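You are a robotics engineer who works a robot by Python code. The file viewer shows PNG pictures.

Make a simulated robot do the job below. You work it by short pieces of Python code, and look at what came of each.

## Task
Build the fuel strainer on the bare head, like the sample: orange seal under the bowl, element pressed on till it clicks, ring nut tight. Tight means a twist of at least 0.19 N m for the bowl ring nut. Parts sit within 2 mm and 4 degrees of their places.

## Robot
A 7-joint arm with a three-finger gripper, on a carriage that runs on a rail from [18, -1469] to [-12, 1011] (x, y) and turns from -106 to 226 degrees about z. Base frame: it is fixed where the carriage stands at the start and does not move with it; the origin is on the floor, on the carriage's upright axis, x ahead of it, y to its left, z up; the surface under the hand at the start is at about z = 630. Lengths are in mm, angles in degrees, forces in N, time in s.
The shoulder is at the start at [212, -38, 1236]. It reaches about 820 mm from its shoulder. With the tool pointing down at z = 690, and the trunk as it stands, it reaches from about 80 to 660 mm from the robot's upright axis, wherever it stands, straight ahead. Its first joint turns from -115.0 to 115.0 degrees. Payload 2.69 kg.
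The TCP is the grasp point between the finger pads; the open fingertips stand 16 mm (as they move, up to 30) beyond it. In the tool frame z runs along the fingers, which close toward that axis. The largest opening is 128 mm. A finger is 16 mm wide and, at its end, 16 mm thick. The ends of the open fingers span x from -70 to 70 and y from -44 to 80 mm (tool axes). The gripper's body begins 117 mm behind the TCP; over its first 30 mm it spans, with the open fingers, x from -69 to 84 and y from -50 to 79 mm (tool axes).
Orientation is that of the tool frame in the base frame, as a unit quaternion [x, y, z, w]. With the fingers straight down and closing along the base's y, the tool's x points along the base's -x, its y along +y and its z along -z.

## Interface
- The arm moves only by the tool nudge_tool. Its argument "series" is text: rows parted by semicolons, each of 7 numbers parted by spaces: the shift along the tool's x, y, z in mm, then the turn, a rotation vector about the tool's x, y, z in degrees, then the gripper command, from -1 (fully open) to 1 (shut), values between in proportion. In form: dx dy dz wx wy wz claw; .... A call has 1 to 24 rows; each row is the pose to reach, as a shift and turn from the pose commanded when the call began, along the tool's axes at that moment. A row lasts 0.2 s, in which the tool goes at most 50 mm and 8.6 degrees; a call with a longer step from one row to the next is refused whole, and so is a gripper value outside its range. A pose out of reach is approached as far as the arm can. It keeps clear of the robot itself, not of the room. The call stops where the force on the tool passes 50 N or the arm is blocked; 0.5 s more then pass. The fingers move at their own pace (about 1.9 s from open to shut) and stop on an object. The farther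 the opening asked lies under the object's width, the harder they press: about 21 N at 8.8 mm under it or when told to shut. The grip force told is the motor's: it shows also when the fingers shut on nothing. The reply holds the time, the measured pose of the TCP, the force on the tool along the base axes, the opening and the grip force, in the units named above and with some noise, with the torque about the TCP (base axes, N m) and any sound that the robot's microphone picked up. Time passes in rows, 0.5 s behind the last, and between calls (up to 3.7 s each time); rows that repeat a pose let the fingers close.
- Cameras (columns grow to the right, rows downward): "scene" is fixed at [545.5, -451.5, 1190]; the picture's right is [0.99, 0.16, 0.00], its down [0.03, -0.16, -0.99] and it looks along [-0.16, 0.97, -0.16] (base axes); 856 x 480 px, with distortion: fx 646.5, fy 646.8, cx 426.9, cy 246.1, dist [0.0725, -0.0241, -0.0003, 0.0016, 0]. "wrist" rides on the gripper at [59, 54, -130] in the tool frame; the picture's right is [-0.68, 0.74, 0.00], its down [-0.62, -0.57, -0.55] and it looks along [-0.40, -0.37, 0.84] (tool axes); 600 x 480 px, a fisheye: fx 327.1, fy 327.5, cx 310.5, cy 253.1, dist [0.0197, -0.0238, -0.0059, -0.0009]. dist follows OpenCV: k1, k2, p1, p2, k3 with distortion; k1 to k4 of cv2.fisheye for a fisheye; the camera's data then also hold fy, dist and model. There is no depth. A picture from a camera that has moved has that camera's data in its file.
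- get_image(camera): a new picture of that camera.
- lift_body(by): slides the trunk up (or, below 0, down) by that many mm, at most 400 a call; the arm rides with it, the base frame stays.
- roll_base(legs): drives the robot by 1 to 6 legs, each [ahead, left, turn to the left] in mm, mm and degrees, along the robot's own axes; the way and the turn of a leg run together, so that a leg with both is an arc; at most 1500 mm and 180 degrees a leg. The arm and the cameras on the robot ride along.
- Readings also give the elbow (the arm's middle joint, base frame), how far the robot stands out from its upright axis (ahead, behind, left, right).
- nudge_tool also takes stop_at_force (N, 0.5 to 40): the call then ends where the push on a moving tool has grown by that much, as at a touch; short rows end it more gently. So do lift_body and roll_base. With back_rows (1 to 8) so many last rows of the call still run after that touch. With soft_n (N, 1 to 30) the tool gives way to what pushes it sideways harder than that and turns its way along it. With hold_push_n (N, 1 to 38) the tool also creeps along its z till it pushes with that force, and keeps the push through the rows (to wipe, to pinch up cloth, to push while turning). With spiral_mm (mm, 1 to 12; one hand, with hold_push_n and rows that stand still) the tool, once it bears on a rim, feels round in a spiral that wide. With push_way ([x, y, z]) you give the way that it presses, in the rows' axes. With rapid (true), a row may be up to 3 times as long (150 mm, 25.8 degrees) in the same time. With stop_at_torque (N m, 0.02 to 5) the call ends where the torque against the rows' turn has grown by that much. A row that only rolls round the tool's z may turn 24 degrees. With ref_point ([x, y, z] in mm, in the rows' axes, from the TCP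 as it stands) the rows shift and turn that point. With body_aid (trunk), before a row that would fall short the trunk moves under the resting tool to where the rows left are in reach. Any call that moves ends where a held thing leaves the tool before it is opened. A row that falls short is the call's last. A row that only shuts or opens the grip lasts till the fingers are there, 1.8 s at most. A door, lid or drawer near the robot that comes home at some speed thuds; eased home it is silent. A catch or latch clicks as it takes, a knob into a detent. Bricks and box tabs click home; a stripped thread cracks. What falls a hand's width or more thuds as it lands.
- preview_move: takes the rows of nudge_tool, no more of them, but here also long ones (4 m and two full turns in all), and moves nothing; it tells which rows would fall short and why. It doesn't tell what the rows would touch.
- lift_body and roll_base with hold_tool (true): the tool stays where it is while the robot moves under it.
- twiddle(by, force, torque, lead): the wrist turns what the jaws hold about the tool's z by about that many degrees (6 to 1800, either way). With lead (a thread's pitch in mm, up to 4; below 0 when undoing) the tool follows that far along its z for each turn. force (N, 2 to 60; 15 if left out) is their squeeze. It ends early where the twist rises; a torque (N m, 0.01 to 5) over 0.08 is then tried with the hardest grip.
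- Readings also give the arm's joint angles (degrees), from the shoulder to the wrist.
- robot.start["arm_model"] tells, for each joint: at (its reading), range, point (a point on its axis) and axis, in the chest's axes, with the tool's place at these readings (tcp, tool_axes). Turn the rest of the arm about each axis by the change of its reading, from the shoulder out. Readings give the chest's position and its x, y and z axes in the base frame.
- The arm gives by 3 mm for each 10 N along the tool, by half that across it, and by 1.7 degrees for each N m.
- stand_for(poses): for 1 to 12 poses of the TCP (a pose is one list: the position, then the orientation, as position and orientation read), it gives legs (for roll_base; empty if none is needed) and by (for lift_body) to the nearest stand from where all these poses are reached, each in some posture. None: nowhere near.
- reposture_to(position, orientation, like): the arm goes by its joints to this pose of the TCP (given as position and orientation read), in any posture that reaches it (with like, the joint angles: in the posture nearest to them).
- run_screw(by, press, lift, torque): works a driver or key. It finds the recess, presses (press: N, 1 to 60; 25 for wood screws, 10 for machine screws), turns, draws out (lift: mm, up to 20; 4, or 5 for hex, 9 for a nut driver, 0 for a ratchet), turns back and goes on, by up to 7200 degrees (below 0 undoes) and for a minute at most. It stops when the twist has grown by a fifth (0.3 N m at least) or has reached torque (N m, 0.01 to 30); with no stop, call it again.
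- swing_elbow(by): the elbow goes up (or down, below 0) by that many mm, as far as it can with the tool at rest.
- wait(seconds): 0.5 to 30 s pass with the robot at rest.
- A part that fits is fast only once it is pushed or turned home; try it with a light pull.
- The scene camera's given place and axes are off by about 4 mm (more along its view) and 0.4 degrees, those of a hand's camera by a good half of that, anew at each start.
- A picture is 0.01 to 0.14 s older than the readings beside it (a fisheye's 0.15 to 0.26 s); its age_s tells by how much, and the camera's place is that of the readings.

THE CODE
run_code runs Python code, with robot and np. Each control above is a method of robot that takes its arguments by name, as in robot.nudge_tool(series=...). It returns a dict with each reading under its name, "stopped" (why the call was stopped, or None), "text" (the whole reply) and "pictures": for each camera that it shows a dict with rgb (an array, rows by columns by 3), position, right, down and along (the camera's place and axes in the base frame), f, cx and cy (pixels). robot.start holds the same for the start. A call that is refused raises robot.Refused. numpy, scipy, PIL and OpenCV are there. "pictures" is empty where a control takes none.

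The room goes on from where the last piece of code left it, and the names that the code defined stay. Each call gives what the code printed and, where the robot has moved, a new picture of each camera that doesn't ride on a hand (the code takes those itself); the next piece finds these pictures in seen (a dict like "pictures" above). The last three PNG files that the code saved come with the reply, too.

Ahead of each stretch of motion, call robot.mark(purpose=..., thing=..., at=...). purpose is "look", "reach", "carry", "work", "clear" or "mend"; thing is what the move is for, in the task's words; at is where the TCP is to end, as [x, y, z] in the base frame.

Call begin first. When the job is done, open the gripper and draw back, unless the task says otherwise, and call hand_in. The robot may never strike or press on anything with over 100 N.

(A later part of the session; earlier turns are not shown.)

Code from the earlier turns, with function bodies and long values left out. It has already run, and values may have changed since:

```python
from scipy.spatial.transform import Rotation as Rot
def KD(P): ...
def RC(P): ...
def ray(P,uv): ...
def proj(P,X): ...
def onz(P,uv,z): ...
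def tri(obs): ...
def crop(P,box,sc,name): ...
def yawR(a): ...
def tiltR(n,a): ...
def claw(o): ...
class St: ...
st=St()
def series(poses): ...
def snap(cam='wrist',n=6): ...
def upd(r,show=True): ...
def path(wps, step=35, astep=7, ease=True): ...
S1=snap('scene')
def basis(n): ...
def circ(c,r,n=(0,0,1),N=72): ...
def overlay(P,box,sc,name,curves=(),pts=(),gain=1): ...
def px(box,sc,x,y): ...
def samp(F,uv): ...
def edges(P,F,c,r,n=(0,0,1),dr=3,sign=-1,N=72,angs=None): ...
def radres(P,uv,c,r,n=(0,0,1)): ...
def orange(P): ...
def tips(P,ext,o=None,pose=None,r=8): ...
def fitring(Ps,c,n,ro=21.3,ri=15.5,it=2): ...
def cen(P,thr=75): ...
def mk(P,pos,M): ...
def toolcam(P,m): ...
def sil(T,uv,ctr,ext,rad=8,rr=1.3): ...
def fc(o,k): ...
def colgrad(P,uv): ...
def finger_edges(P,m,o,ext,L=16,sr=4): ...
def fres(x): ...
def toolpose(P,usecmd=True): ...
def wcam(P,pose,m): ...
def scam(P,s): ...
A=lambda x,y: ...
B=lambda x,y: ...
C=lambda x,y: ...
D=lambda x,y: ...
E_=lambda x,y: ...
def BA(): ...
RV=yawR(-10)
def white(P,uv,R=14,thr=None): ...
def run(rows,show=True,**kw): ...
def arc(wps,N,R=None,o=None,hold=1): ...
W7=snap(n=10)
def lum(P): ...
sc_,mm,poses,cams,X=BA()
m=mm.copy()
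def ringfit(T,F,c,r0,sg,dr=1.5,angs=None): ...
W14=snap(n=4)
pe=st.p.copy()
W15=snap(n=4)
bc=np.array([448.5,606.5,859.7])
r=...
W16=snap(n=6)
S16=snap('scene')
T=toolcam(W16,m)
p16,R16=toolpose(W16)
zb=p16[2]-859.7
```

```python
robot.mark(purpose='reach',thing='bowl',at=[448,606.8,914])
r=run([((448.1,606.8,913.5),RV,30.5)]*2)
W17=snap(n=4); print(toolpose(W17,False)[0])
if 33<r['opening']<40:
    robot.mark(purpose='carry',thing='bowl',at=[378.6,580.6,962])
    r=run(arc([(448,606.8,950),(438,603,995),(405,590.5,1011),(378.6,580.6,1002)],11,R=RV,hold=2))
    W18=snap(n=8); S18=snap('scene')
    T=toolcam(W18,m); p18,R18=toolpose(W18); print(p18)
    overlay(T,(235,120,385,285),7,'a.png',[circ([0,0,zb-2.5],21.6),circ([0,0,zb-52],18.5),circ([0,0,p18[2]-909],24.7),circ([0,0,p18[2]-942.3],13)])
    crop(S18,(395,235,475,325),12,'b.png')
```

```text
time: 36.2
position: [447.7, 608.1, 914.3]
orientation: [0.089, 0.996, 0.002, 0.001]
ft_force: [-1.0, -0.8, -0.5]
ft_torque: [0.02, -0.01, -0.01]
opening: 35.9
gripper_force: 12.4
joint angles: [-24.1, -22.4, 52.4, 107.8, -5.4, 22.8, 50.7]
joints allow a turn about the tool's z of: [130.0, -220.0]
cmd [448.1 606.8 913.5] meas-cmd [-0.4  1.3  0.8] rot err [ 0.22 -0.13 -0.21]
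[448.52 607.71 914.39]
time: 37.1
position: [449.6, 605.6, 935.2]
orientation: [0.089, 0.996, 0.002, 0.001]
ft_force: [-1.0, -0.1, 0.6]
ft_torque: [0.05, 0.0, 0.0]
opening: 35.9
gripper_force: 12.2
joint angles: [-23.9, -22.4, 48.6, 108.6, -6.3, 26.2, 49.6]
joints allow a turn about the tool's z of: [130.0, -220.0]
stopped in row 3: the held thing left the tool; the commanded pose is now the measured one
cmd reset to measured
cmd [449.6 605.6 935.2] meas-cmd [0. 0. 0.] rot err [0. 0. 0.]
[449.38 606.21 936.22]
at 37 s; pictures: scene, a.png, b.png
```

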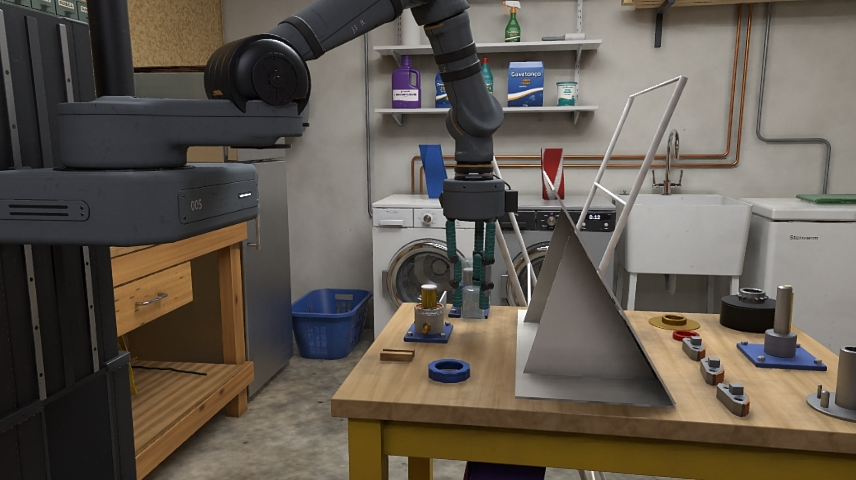

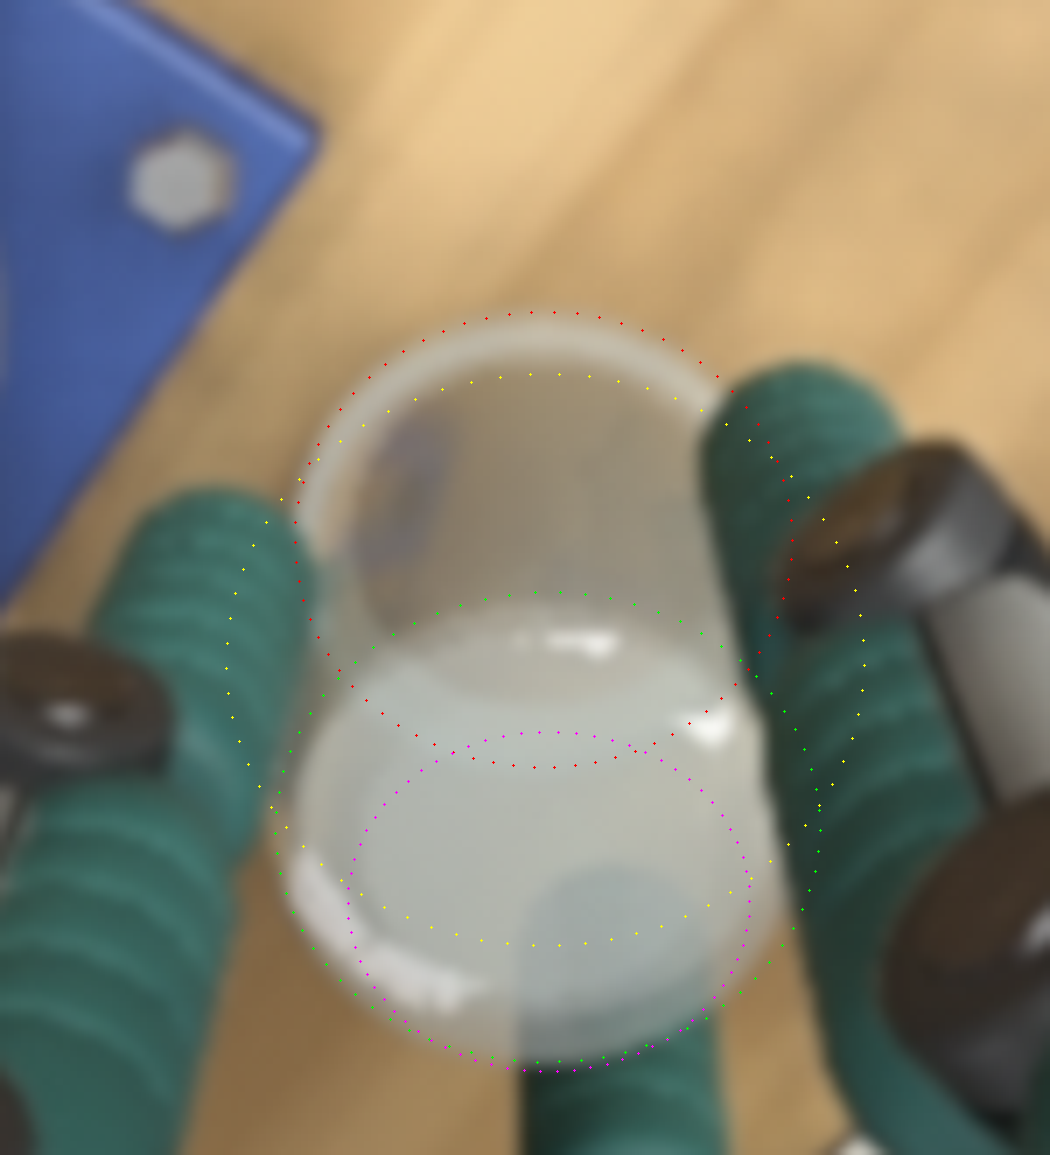

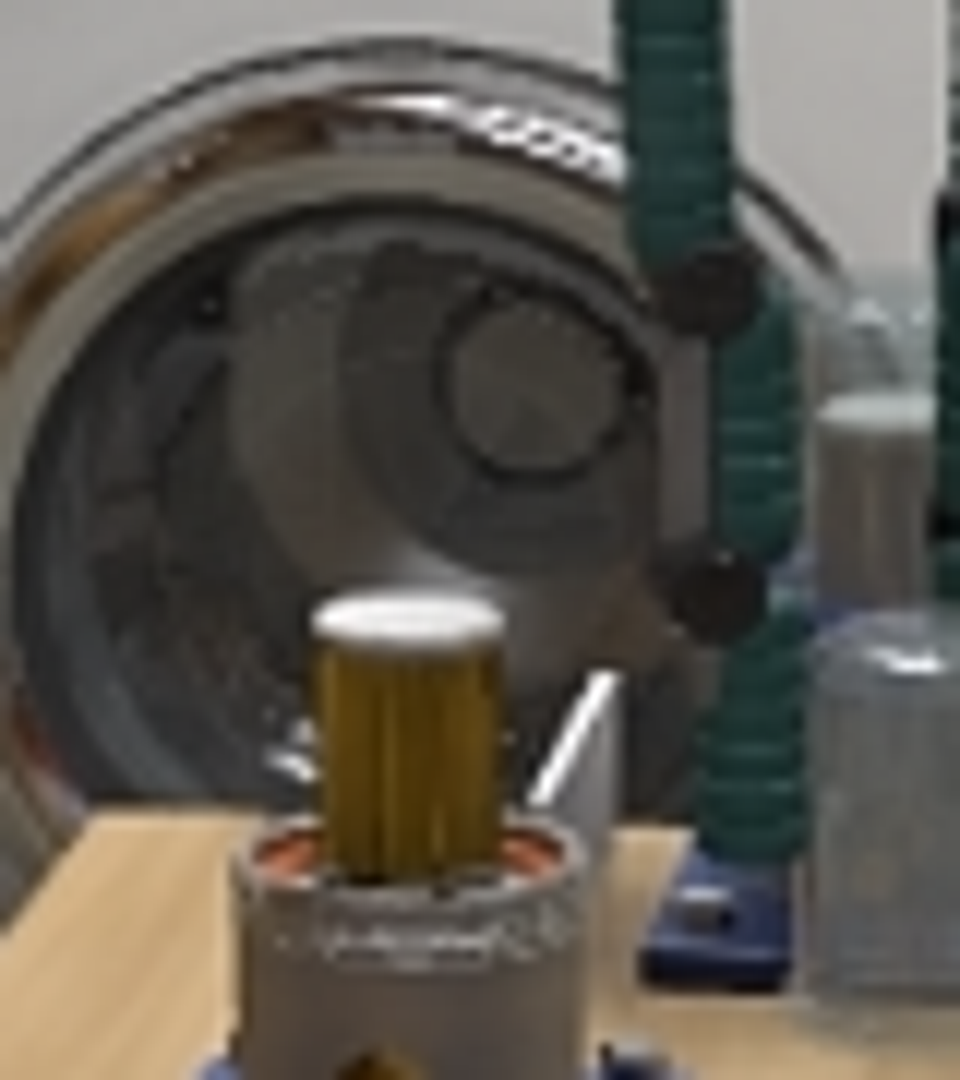

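```python
st.p,st.R=toolpose(W18,False); st.p=np.array([448.9,606.6,st.p[2]]); print(st.p)
robot.mark(purpose='carry',thing='bowl',at=[378.6,580.6,962])
r=run(arc([(447.5,606.3,965),(436,602,998),(405,590.5,1011),(378.6,580.6,1002.5)],10,R=RV,o=27.3,hold=2))
W18=snap(n=8); S18=snap('scene')
T=toolcam(W18,m); p18,R18=toolpose(W18); print(p18)
overlay(T,(235,120,385,285),7,'a.png',[circ([0,0,zb-2.5],21.6),circ([0,0,zb-52],18.5),circ([0,0,p18[2]-909],24.7),circ([0,0,p18[2]-942.3],13)])
crop(S18,(395,235,475,325),12,'b.png')
```

```text
[448.9  606.6  936.74]
time: 39.6
position: [379.4, 579.2, 1002.0]
orientation: [0.088, 0.996, -0.002, -0.001]
ft_force: [0.0, 0.1, 0.0]
mean force: [-0.23, 0.08, -0.68]
ft_torque: [-0.04, -0.01, -0.01]
opening: 35.9
gripper_force: 20.6
joint angles: [-25.1, -27.0, 30.5, 127.2, -6.7, 26.2, 55.9]
joints allow a turn about the tool's z of: [130.0, -230.0]
cmd [ 378.6  580.6 1002.5] meas-cmd [ 0.8 -1.4 -0.5] rot err [-0.22  0.13 -0.1 ]
[ 379.05  580.07 1002.18]
at 40 s; pictures: scene, a.png, b.png
```

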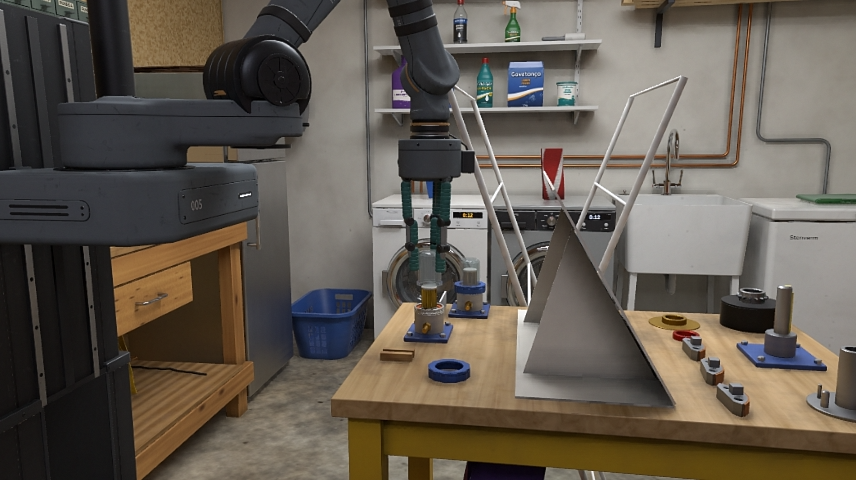

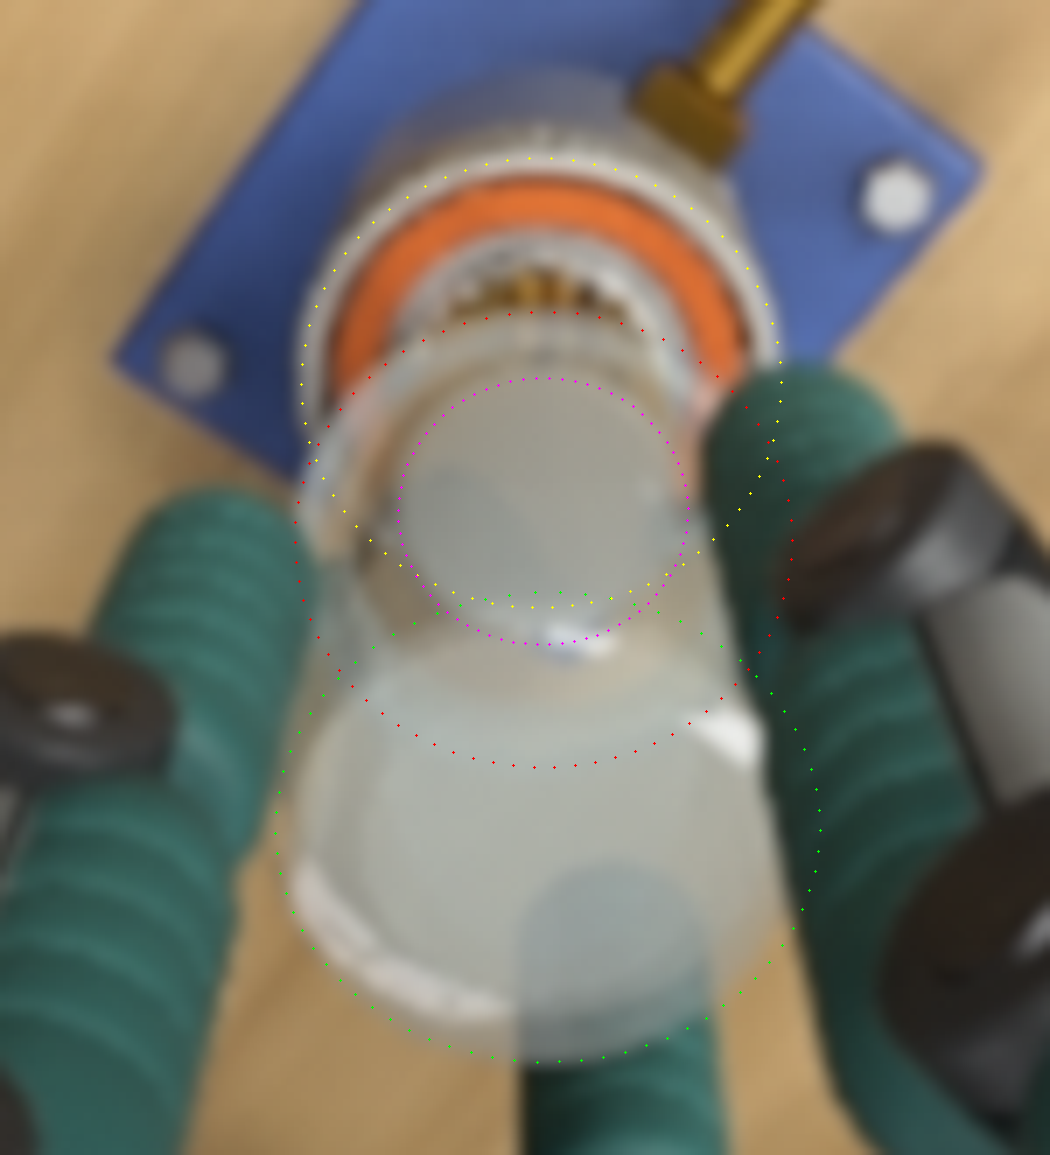

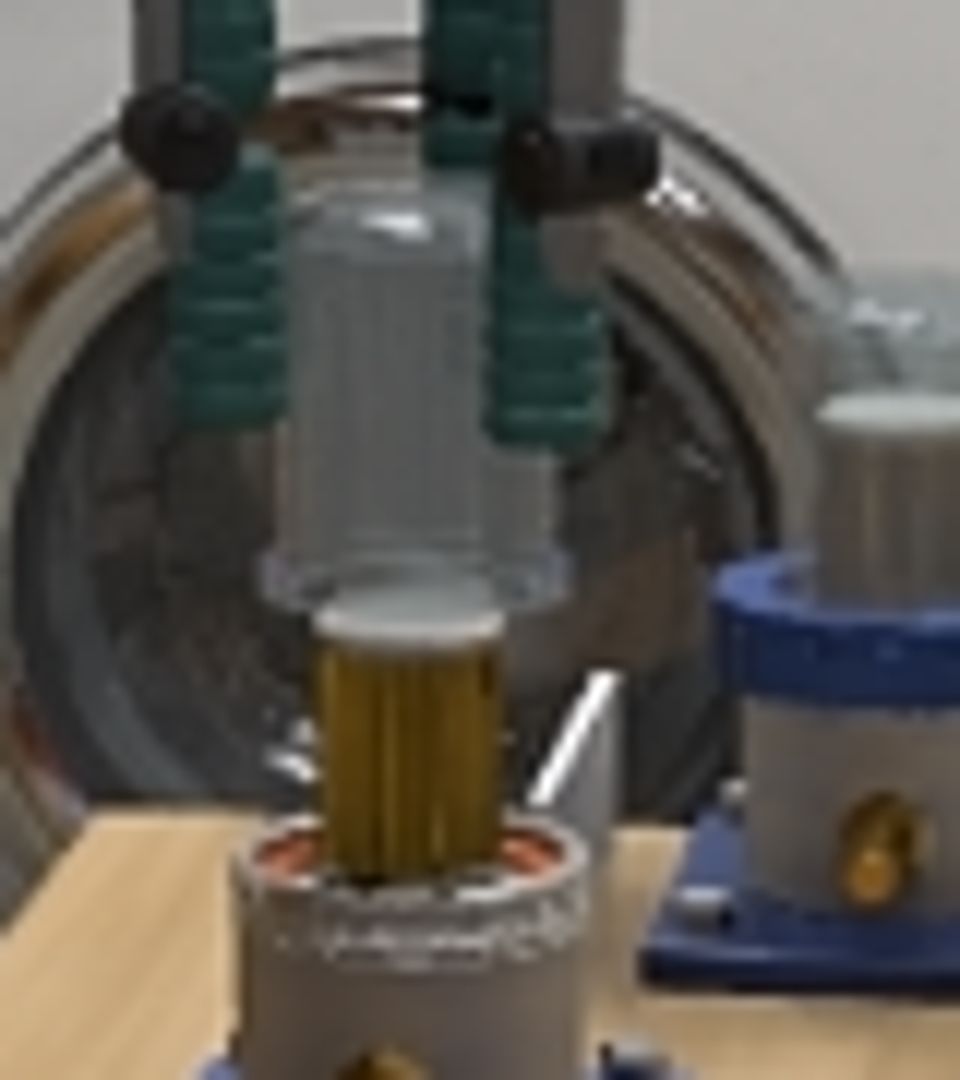

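```python
st.R=Rot.from_rotvec([-0.15,0.1,0],degrees=True)*RV
r=run(arc([(378.1,580.8,995),(378.0,580.8,967)],5,R=RV,hold=1))
W19=snap(n=8); S19=snap('scene')
T=toolcam(W19,m); p19,R19=toolpose(W19); print(p19)
def headfit(P,z=None):
    # head axis in the tool frame, from two bolt heads and the rim
    T=toolcam(P,m); p,R=toolpose(P); C=wcam(P,(p,R),m); obs={n:white(P,proj(C,X[n]),R=12) for n in ('boltBR',)}
    for n,uv in obs.items(): print(n,'world shift',onz(C,uv,X[n][2])-X[n])
    print('seal outer',ringfit(C,orange(C),[378.7,580.3,907.3],21.3,-1,angs=np.arange(70,190,3)))
    print('rim inner',ringfit(C,C['rgb'][...,2].astype(float),[378.7,580.3,909],22.7,1,angs=np.arange(70,190,3)))
    return C
for P in (W14,W18,W19): print(toolpose(P)[0]); headfit(P)
overlay(T,(235,120,385,285),7,'a.png',[circ([0,0,zb-2.5],21.6),circ([0,0,zb-52],18.5),circ([0,0,p19[2]-909],24.7),circ([0,0,p19[2]-909],22.7)])
crop(S19,(395,245,475,335),12,'b.png')
```

```text
time: 41.0
position: [378.9, 579.7, 967.0]
orientation: [0.087, 0.996, 0.003, 0.0]
ft_force: [-0.5, -0.4, -0.2]
ft_torque: [-0.01, -0.02, 0.03]
opening: 36.3
gripper_force: 20.6
joint angles: [-24.9, -27.5, 36.7, 128.3, -4.2, 16.9, 58.4]
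joints allow a turn about the tool's z of: [130.0, -230.0]
cmd [378.  580.8 967. ] meas-cmd [ 0.9 -1.1  0. ] rot err [ 0.34 -0.03  0.02]
[378.39 580.77 966.95]
[378.05 580.99 949.73]
boltBR world shift [-0.89  0.06  0.  ]
seal outer [377.76 581.04  20.93]
rim inner [378.57 580.42  22.84]
[ 379.05  580.07 1002.18]
boltBR world shift [-0.69 -0.2   0.  ]
seal outer [378.11 580.57  21.15]
rim inner [377.99 580.6   22.07]
[378.39 580.77 966.95]
boltBR world shift [-1.79 -0.38  0.  ]
seal outer [378.39 580.05  22.31]
rim inner [377.55 580.95  21.98]
at 41 s; pictures: scene, a.png, b.png
```

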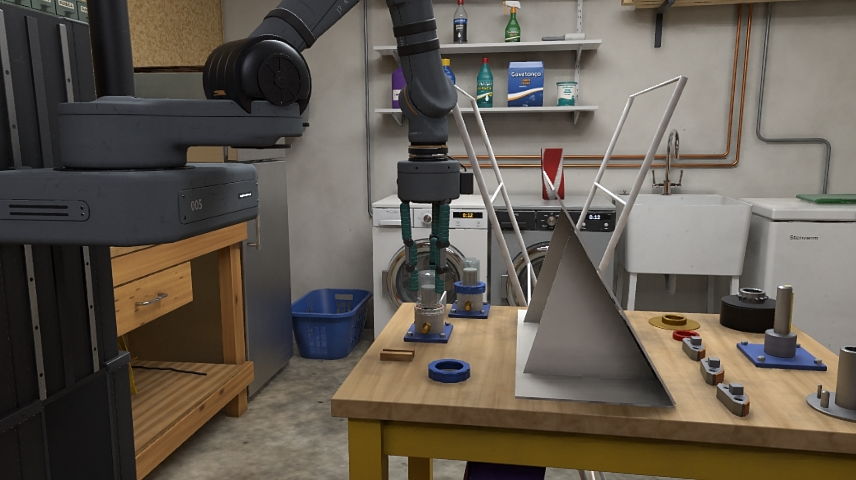

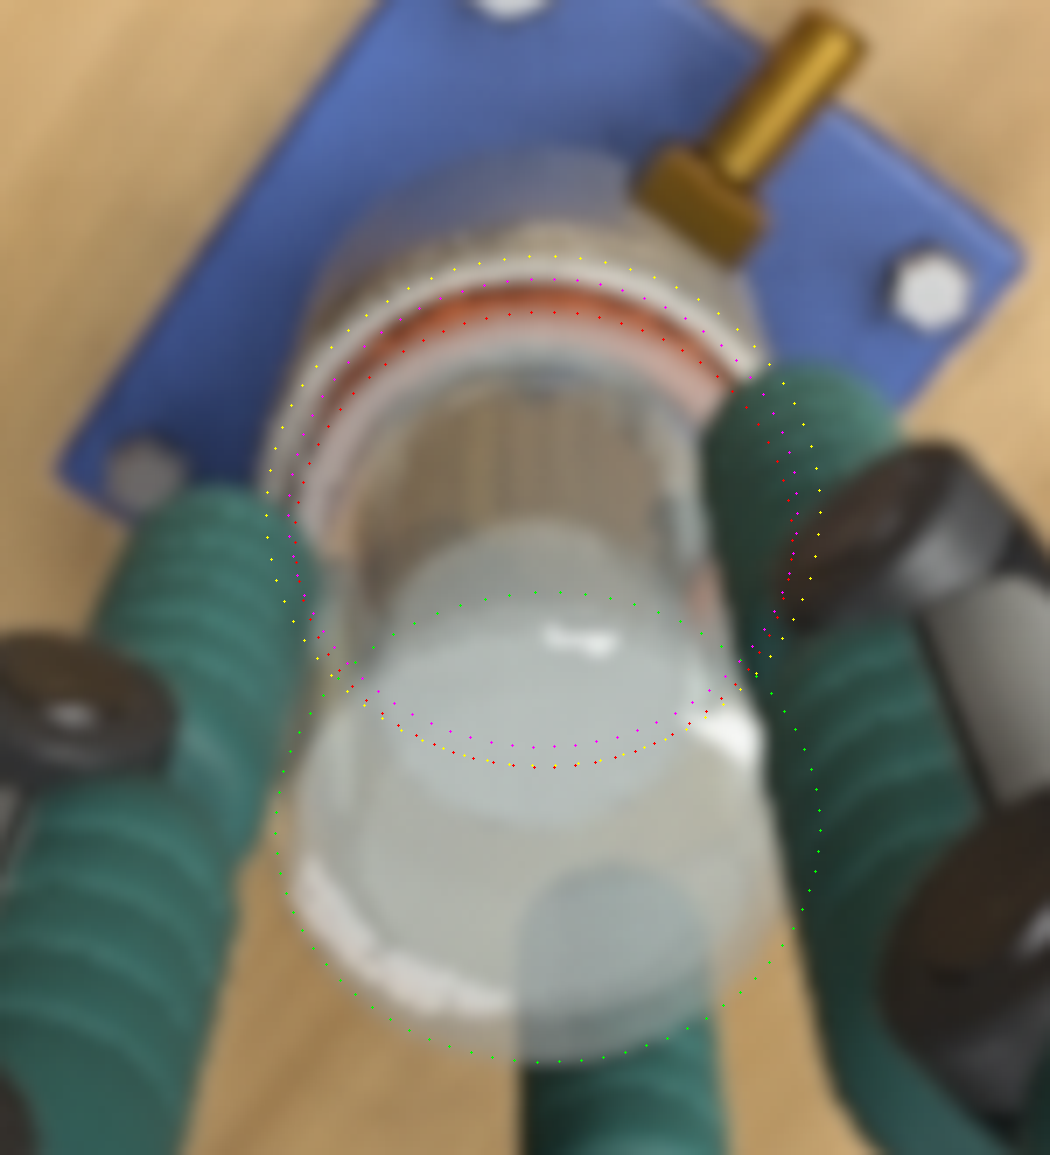

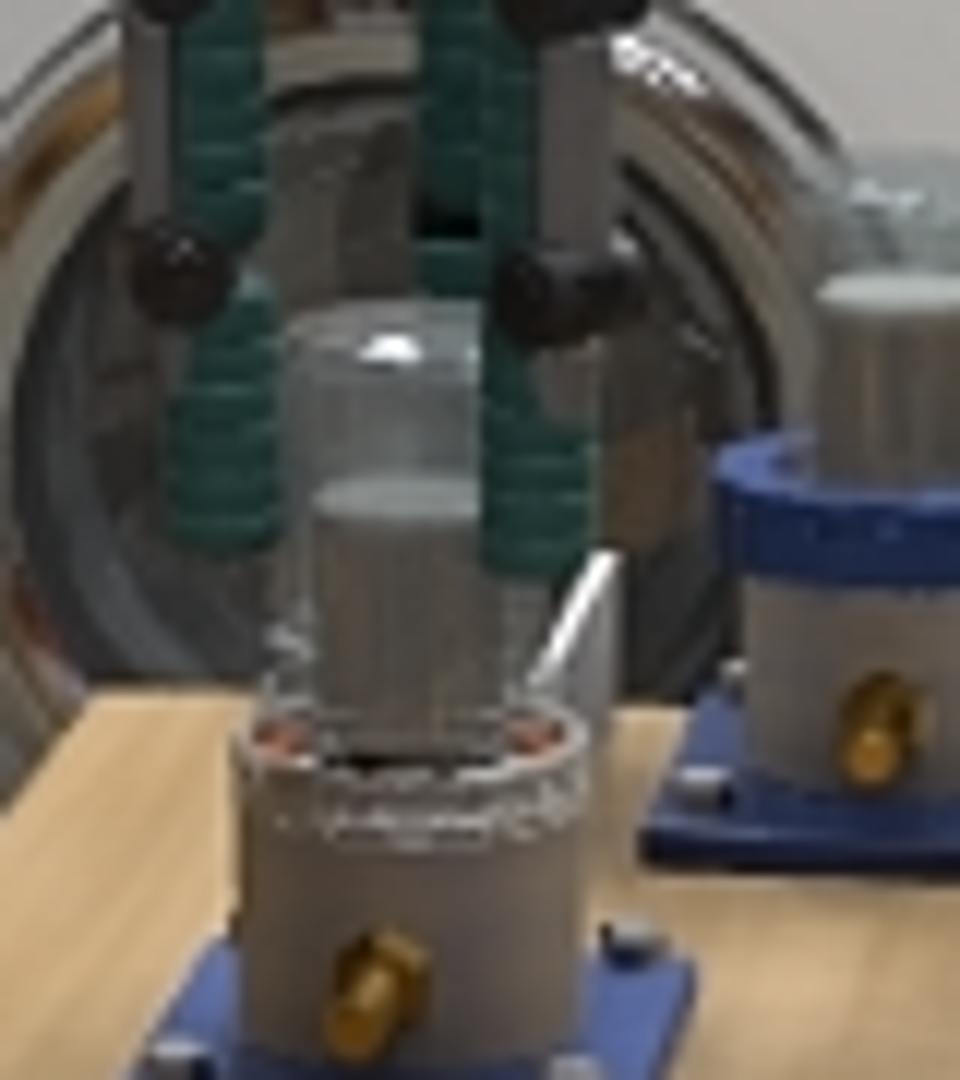

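```python
x,y=377.7,580.8
r=run([((x,y,z),RV,27.3) for z in np.arange(965.8,957,-0.9)],stop_at_force=4)
W20=snap(n=8); S20=snap('scene')
T=toolcam(W20,m); p20,R20=toolpose(W20,False); print(p20); headfit(W20)
overlay(T,(235,120,385,285),7,'a.png',[circ([0,0,zb-2.5],21.6),circ([0,0,zb-52],18.5),circ([0,0,zb-1.7],24.7),circ([0,0,zb-1.7],22.7)])
crop(S20,(395,245,495,335),12,'b.png')
```

```text
time: 43.2
position: [377.3, 579.7, 960.9]
orientation: [0.087, 0.996, 0.003, 0.001]
ft_force: [0.0, -0.3, 0.0]
ft_torque: [-0.02, 0.01, 0.01]
opening: 36.3
gripper_force: 20.3
joint angles: [-24.9, -27.6, 37.7, 128.5, -3.9, 15.5, 58.9]
joints allow a turn about the tool's z of: [130.0, -230.0]
stopped in row 9: the force on the tool changed by as much as was asked; the commanded pose now lies on the row's line, as far along as the tool got
cmd [377.7 580.8 960.9] meas-cmd [-0.4 -1.1  0. ] rot err [ 0.33 -0.14  0.02]
[377.21 580.34 962.18]
boltBR world shift [-1.26 -0.03  0.  ]
seal outer [378.8  580.59  22.1 ]
rim inner [377.94 580.34  22.93]
at 43 s; pictures: scene, a.png, b.png
```

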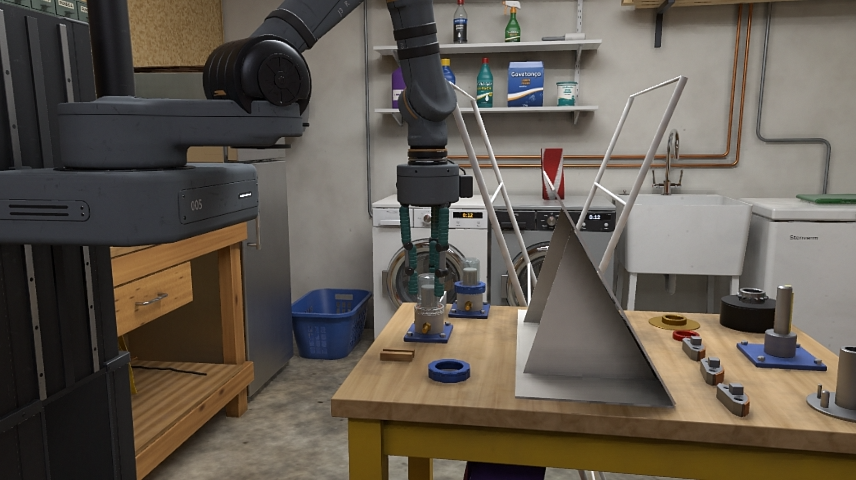

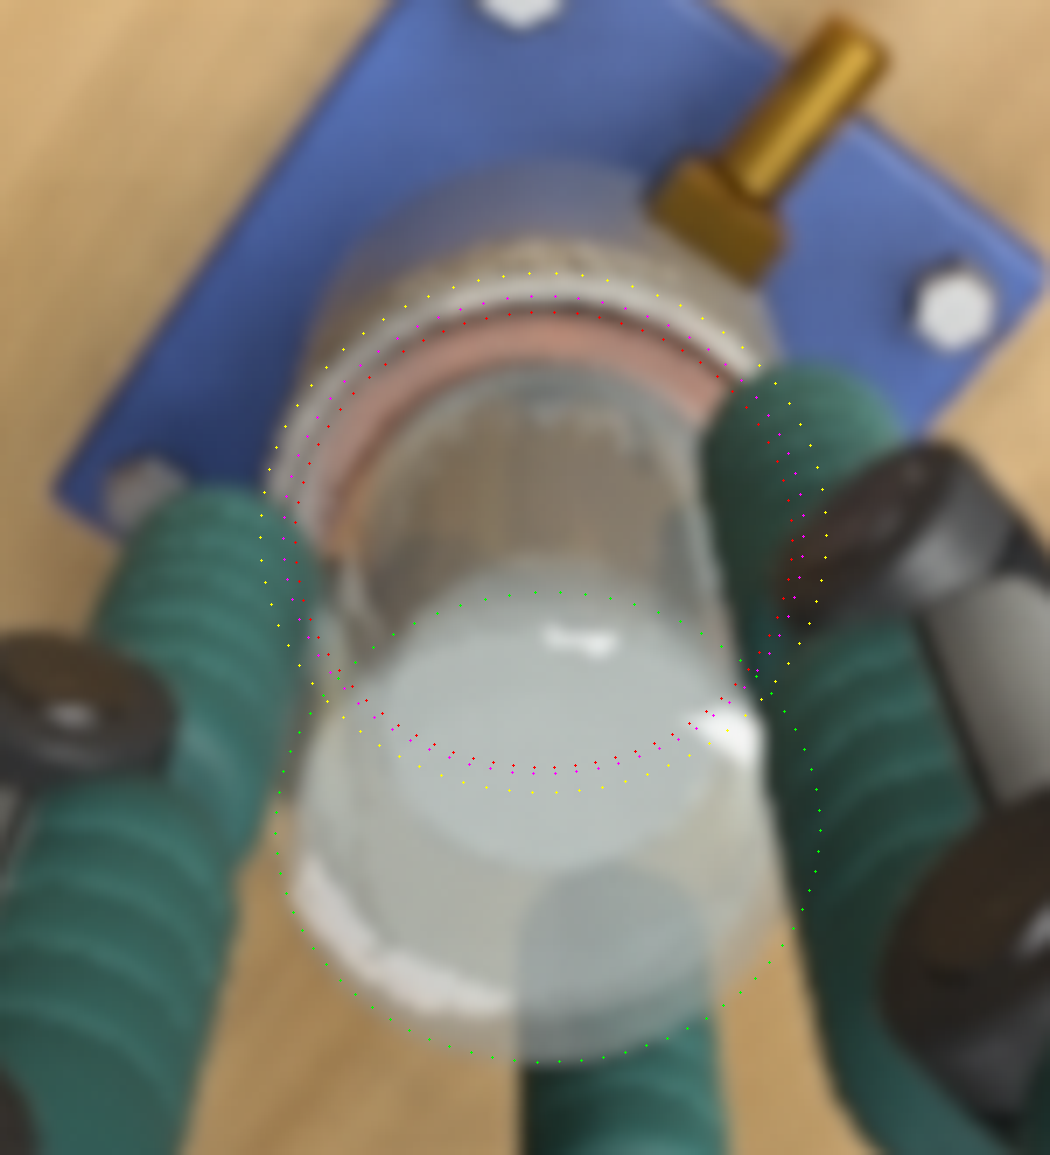

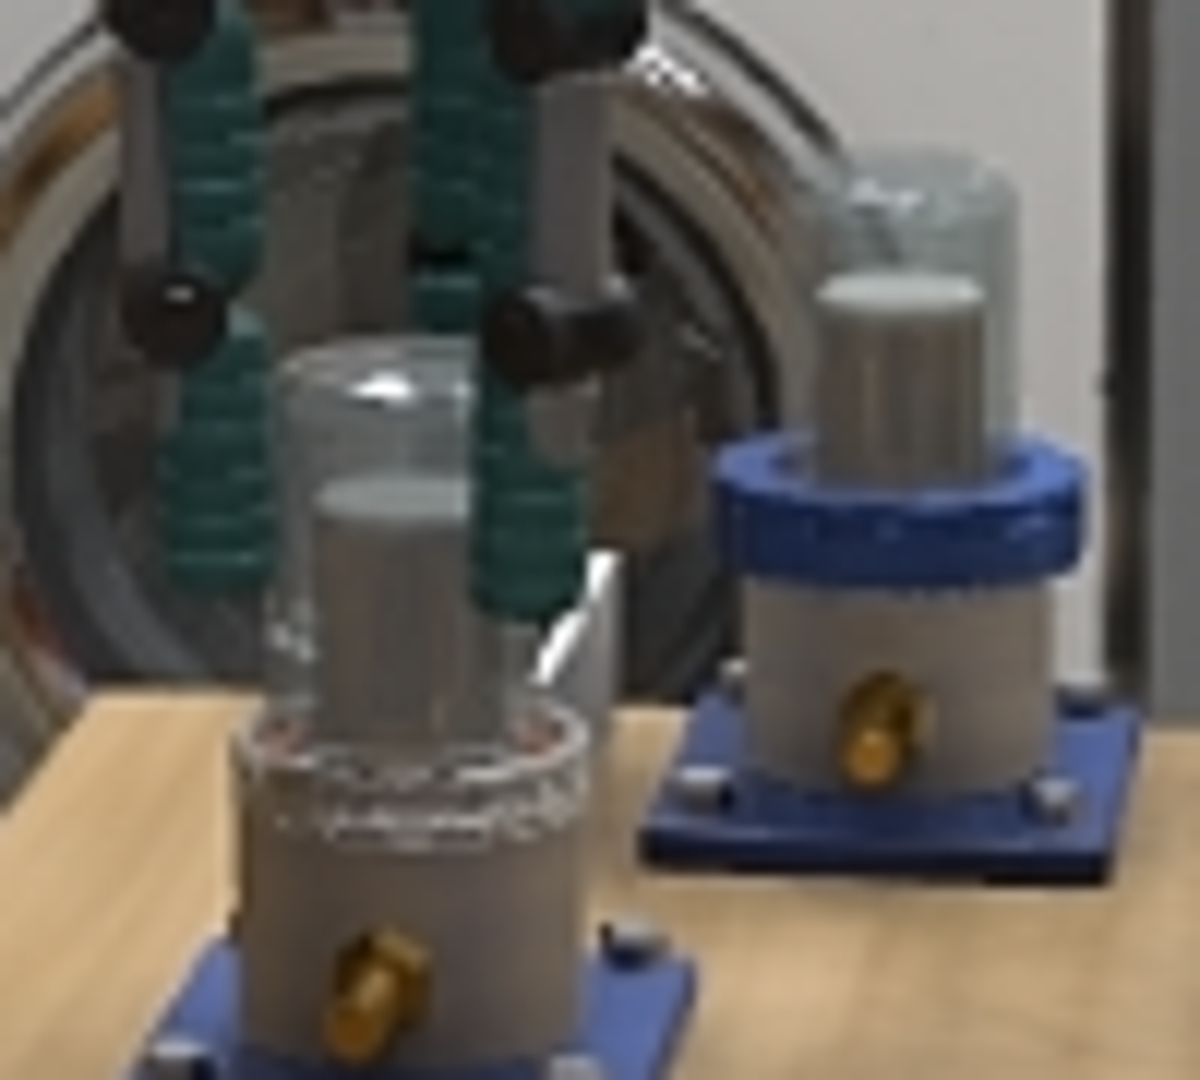

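```python
def blue(P):
    f=P['rgb'].astype(float); return f[...,2]-f[...,0]
cn=X['nut'].copy(); P=cams[3]
h=ringfit(P,blue(P),cn,19.7,1,dr=2); print('hole',h); cn[:2]=h[:2]
e,sx=edges(P,blue(P),cn,29,sign=-1,dr=2.2,N=180); Q=onz(P,e,cn[2])-cn; a=np.arctan2(Q[:,1],Q[:,0]); rr_=np.hypot(Q[:,0],Q[:,1])
for n in (10,11,12,13,14):
    Am=np.c_[np.ones_like(a),np.cos(a),np.sin(a),np.cos(2*a),np.sin(2*a),np.cos(n*a),np.sin(n*a)]; c_=np.linalg.lstsq(Am,rr_,rcond=None)[0]
    print(n,c_,'amp',np.hypot(*c_[5:]),'peak',np.degrees(np.arctan2(c_[6],c_[5]))/n)
sb=onz(cams[7],white(W7,(519,51)),873.4); scn=sb+(X['spigot']-X['boltFR']); print(scn)
CS=mk(S20,cams['S']['position'],RC(cams['S']))
overlay(CS,(445,250,495,325),16,'a.png',[circ([*scn[:2],915],29.5),circ([*scn[:2],902],29.5),circ([*scn[:2],942.3],13)])
overlay(P,(265,165,370,255),10,'b.png',[circ(cn,h[2]),circ(cn,29.5),circ(cn-[0,0,13],29.5)],pts=e)
```

```text
hole [435.01 403.01  19.26]
10 [28.71 -0.06 -0.29  0.17 -0.1   0.01  0.05] amp 0.055373555871506705 peak 8.19195848547076
11 [28.71 -0.06 -0.29  0.17 -0.1  -0.07 -0.  ] amp 0.06876448619545904 peak -16.188558258628664
12 [28.71 -0.06 -0.29  0.17 -0.1   0.37 -0.54] amp 0.6546153169645579 peak -4.617691405841362
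13 [28.71 -0.06 -0.29  0.17 -0.1  -0.03  0.05] amp 0.05510419642115024 peak 9.496464921375312
14 [28.71 -0.06 -0.29  0.17 -0.1  -0.05 -0.08] amp 0.09610537670586256 peak -8.520399242658906
[433.45 732.51 912.43]
at 43 s; pictures: a.png, b.png
```

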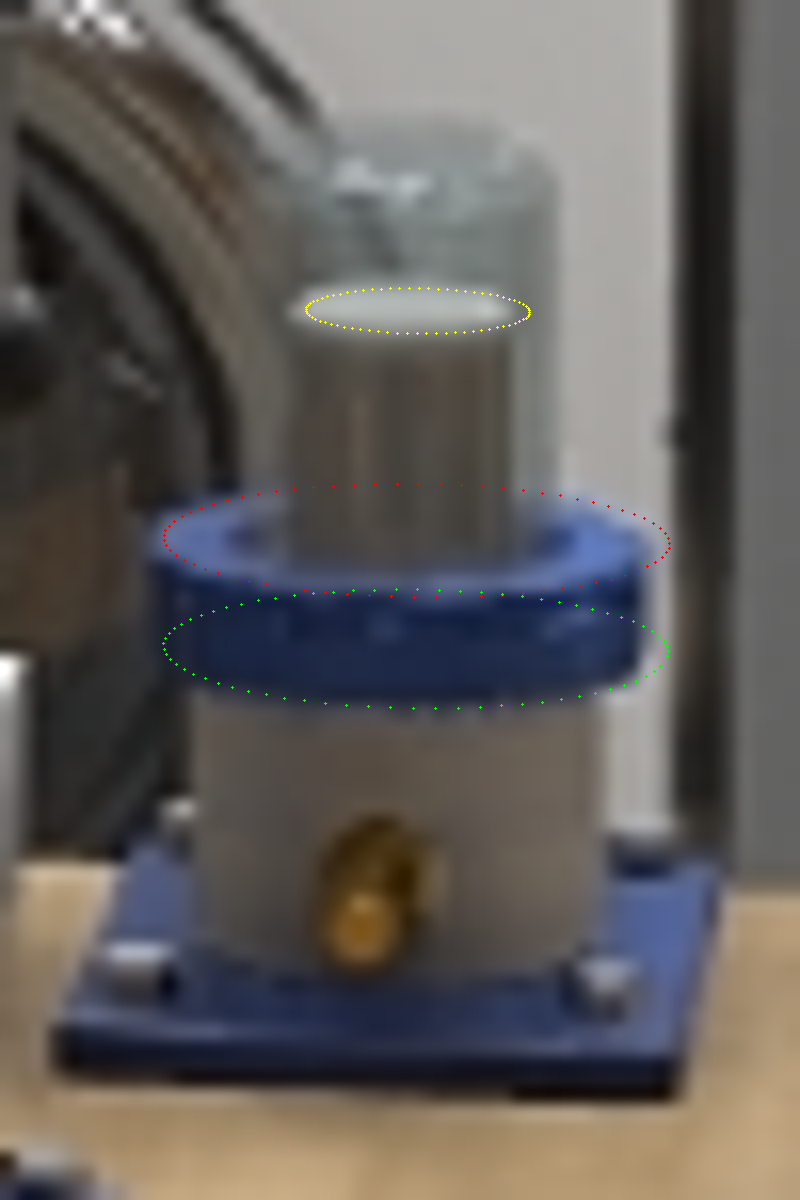

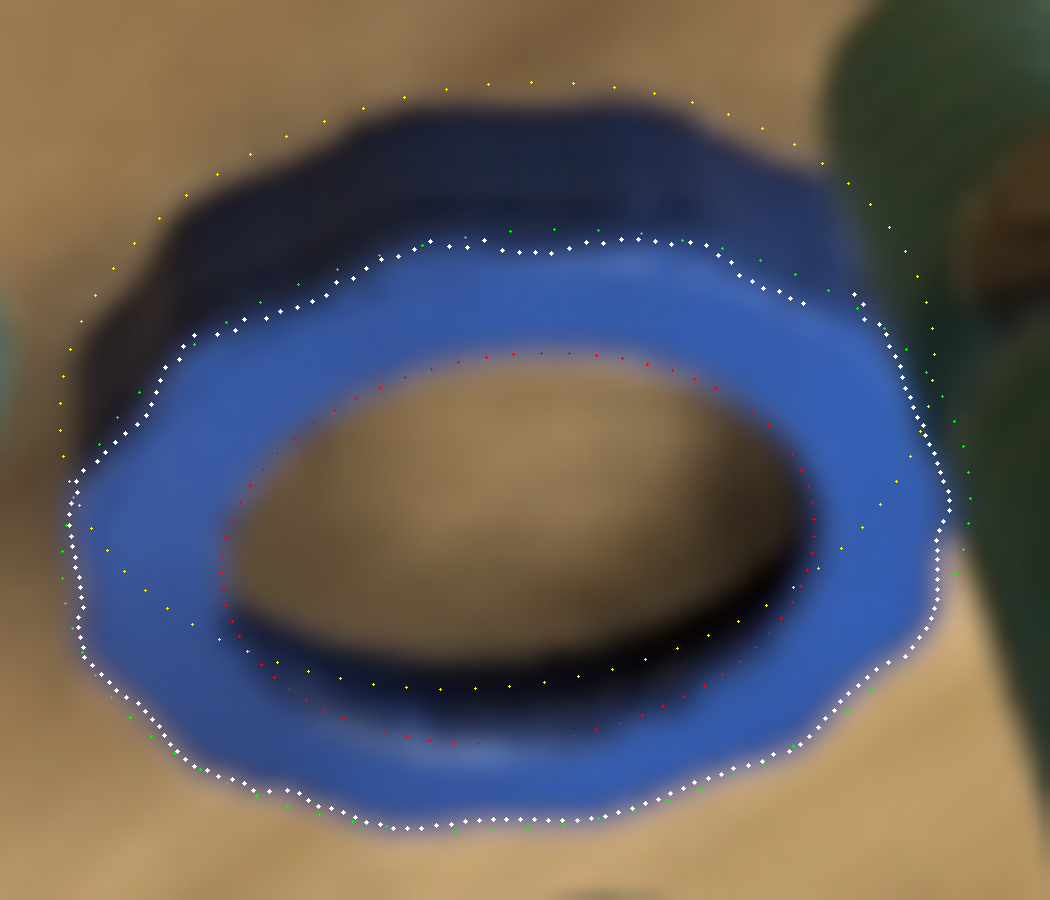

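```python
def arcy(wps,N,y0,y1,o=None,hold=1):
    rows=arc(wps,N,o=o,hold=0); wts=np.ones(N); wts[0]=wts[-1]=0.45; wts[1]=wts[-2]=0.85; cu=np.cumsum(wts)/wts.sum()
    rows=[(p,yawR(y0+(y1-y0)*c),oo) for (p,_,oo),c in zip(rows,cu)]
    return rows+[rows[-1]]*hold
st.p=np.array([377.5,580.5,961.6]); st.R=Rot.from_rotvec([0.12,-0.05,0],degrees=True)*RV
rows=arcy([(377.8,580.3,988),(383,563,1005),(410,475,990),(432,412,935),(434.8,403.6,912),(434.8,403.6,891)],15,-10,100.4,o=72,hold=2)
pv=robot.preview_move(series=series(rows)); print(pv['text'])
if 'every row' in pv['text']:
    robot.mark(purpose='clear',thing='bowl',at=list(st.p))
    r=run([(st.p,st.R,48)],show=False); print(r['opening'],r['stopped'])
    robot.mark(purpose='reach',thing='ring nut',at=[434.8,403.6,891])
    r=run(rows)
    W21=snap(n=6); S21=snap('scene')
    T=toolcam(W21,m); p21,R21=toolpose(W21); zn=p21[2]-872.8; print(p21,zn,ringfit(T,blue(T),[0,0,zn],19.5,1,dr=3))
    overlay(T,(215,140,405,310),6,'a.png',[circ([0,0,zn],19.5),circ([0,0,zn],29.4)])
    crop(S21,(395,260,505,395),8,'b.png')
```

```text
every row is in reach
cmd [377.5 580.5 961.6] meas-cmd [-0.2 -0.8 -0.7] rot err [0.22 0.02 0.02]
47.7 None
time: 48.4
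position: [436.1, 403.1, 891.7]
orientation: [0.769, -0.64, 0.0, -0.002]
ft_force: [0.2, 0.3, 0.6]
mean force: [-0.24, 0.3, -0.1]
ft_torque: [0.02, 0.06, -0.02]
opening: 71.6
gripper_force: 0.2
joint angles: [22.5, -60.5, 52.3, 124.8, 0.0, 3.3, -63.9]
joints allow a turn about the tool's z of: [360.0, -270.0]
cmd [434.8 403.6 891. ] meas-cmd [ 1.3 -0.5  0.7] rot err [ 0.18 -0.15  0.06]
[435.17 403.6  891.44] 18.639340796131705 [ 2.25  0.5  19.18]
at 48 s; pictures: scene, a.png, b.png
```

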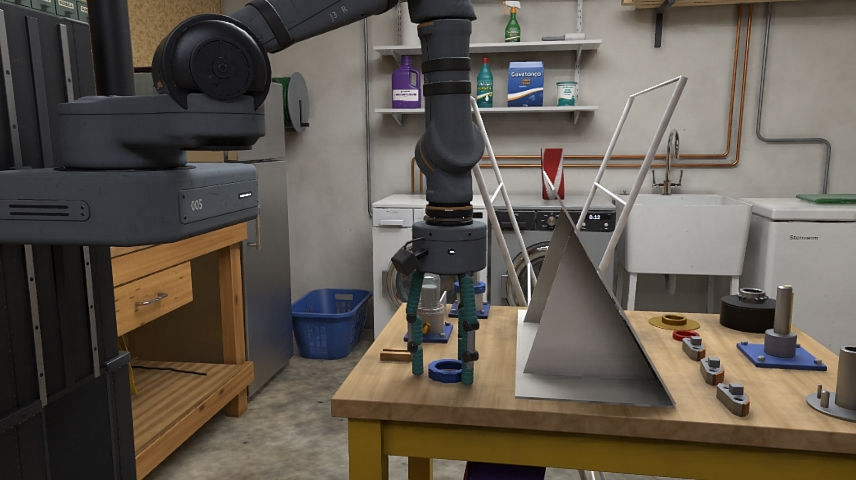

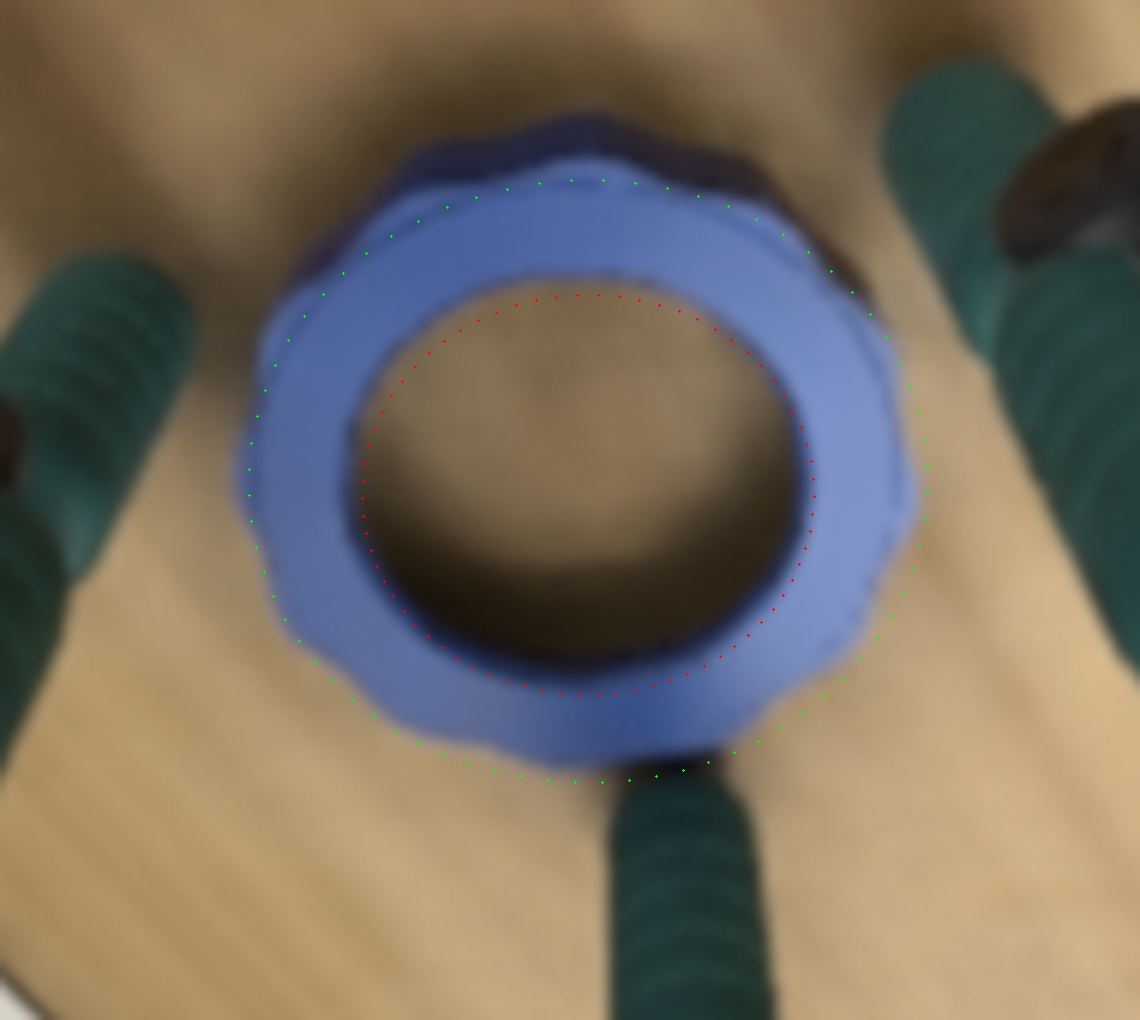

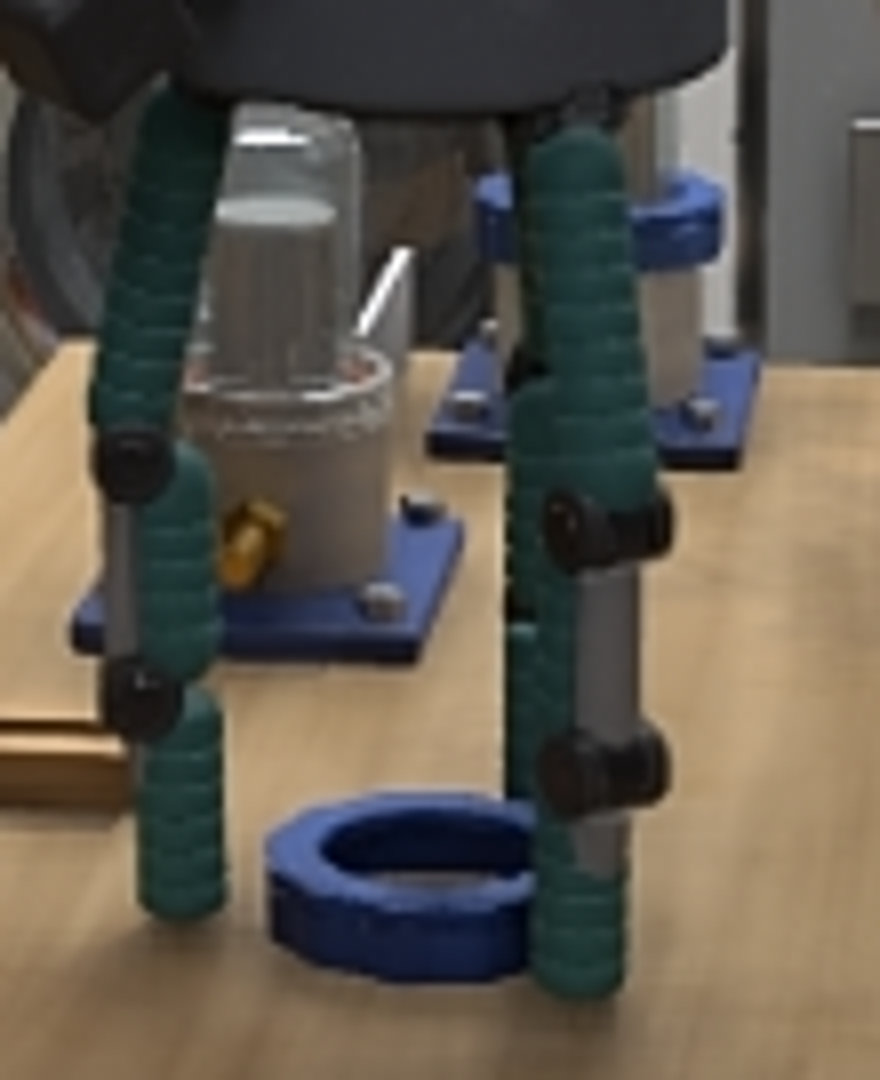

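```python
RN=yawR(100.4)
robot.mark(purpose='reach',thing='ring nut',at=[434.8,402,890.3])
r=run([((434.8,402,890.3),RN,47)]*2)
W22=snap(n=6); p22,_=toolpose(W22); print(p22)
if 52<r['opening']<61:
    rows=arcy([(434.5,403,915),(422,445,975),(397,525,1008),(381,572,1010),(378.2,580.6,998)],14,100.4,200,hold=2)
    pv=robot.preview_move(series=series(rows)); print(pv['text'])
    if 'every row' in pv['text']:
        robot.mark(purpose='carry',thing='ring nut',at=[378.2,580.6,936])
        r=run(rows)
        W23=snap(n=8); S23=snap('scene')
        T=toolcam(W23,m); p23,R23=toolpose(W23); zn=p22[2]-872.8; print(p23,zn,ringfit(T,blue(T),[0,0,zn],19.5,1,dr=3))
        overlay(T,(215,110,405,300),6,'a.png',[circ([0,0,zn],19.5),circ([0,0,zn],29.4),circ([0,0,p23[2]-909],24.7),circ([0,0,p23[2]-959.3],18.5)])
        crop(S23,(385,235,475,335),11,'b.png')
```

```text
time: 49.8
position: [435.3, 401.7, 890.1]
orientation: [0.769, -0.64, 0.0, -0.002]
ft_force: [0.5, 0.1, 0.2]
ft_torque: [0.0, 0.03, 0.02]
opening: 56.6
gripper_force: 19.3
joint angles: [22.6, -60.4, 52.4, 124.6, -0.1, 3.3, -64.1]
joints allow a turn about the tool's z of: [360.0, -270.0]
cmd [434.8 402.  890.3] meas-cmd [ 0.5 -0.3 -0.2] rot err [ 0.18 -0.15  0.06]
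[435.37 402.13 890.41]
every row is in reach
time: 53.2
position: [379.7, 581.3, 996.0]
orientation: [0.985, 0.173, -0.001, 0.0]
ft_force: [0.3, 0.2, -0.5]
mean force: [0.29, 0.14, 0.01]
ft_torque: [0.04, -0.03, -0.02]
opening: 56.6
gripper_force: 19.0
joint angles: [3.4, -65.1, 37.9, 111.7, -8.8, 35.3, -147.3]
joints allow a turn about the tool's z of: [320.0, -20.0]
cmd [378.2 580.6 998. ] meas-cmd [ 1.5  0.7 -2. ] rot err [-0.02  0.11 -0.08]
[379.43 580.97 996.95] 17.606007462798402 [ 0.96  0.27 19.24]
at 53 s; pictures: scene, a.png, b.png
```

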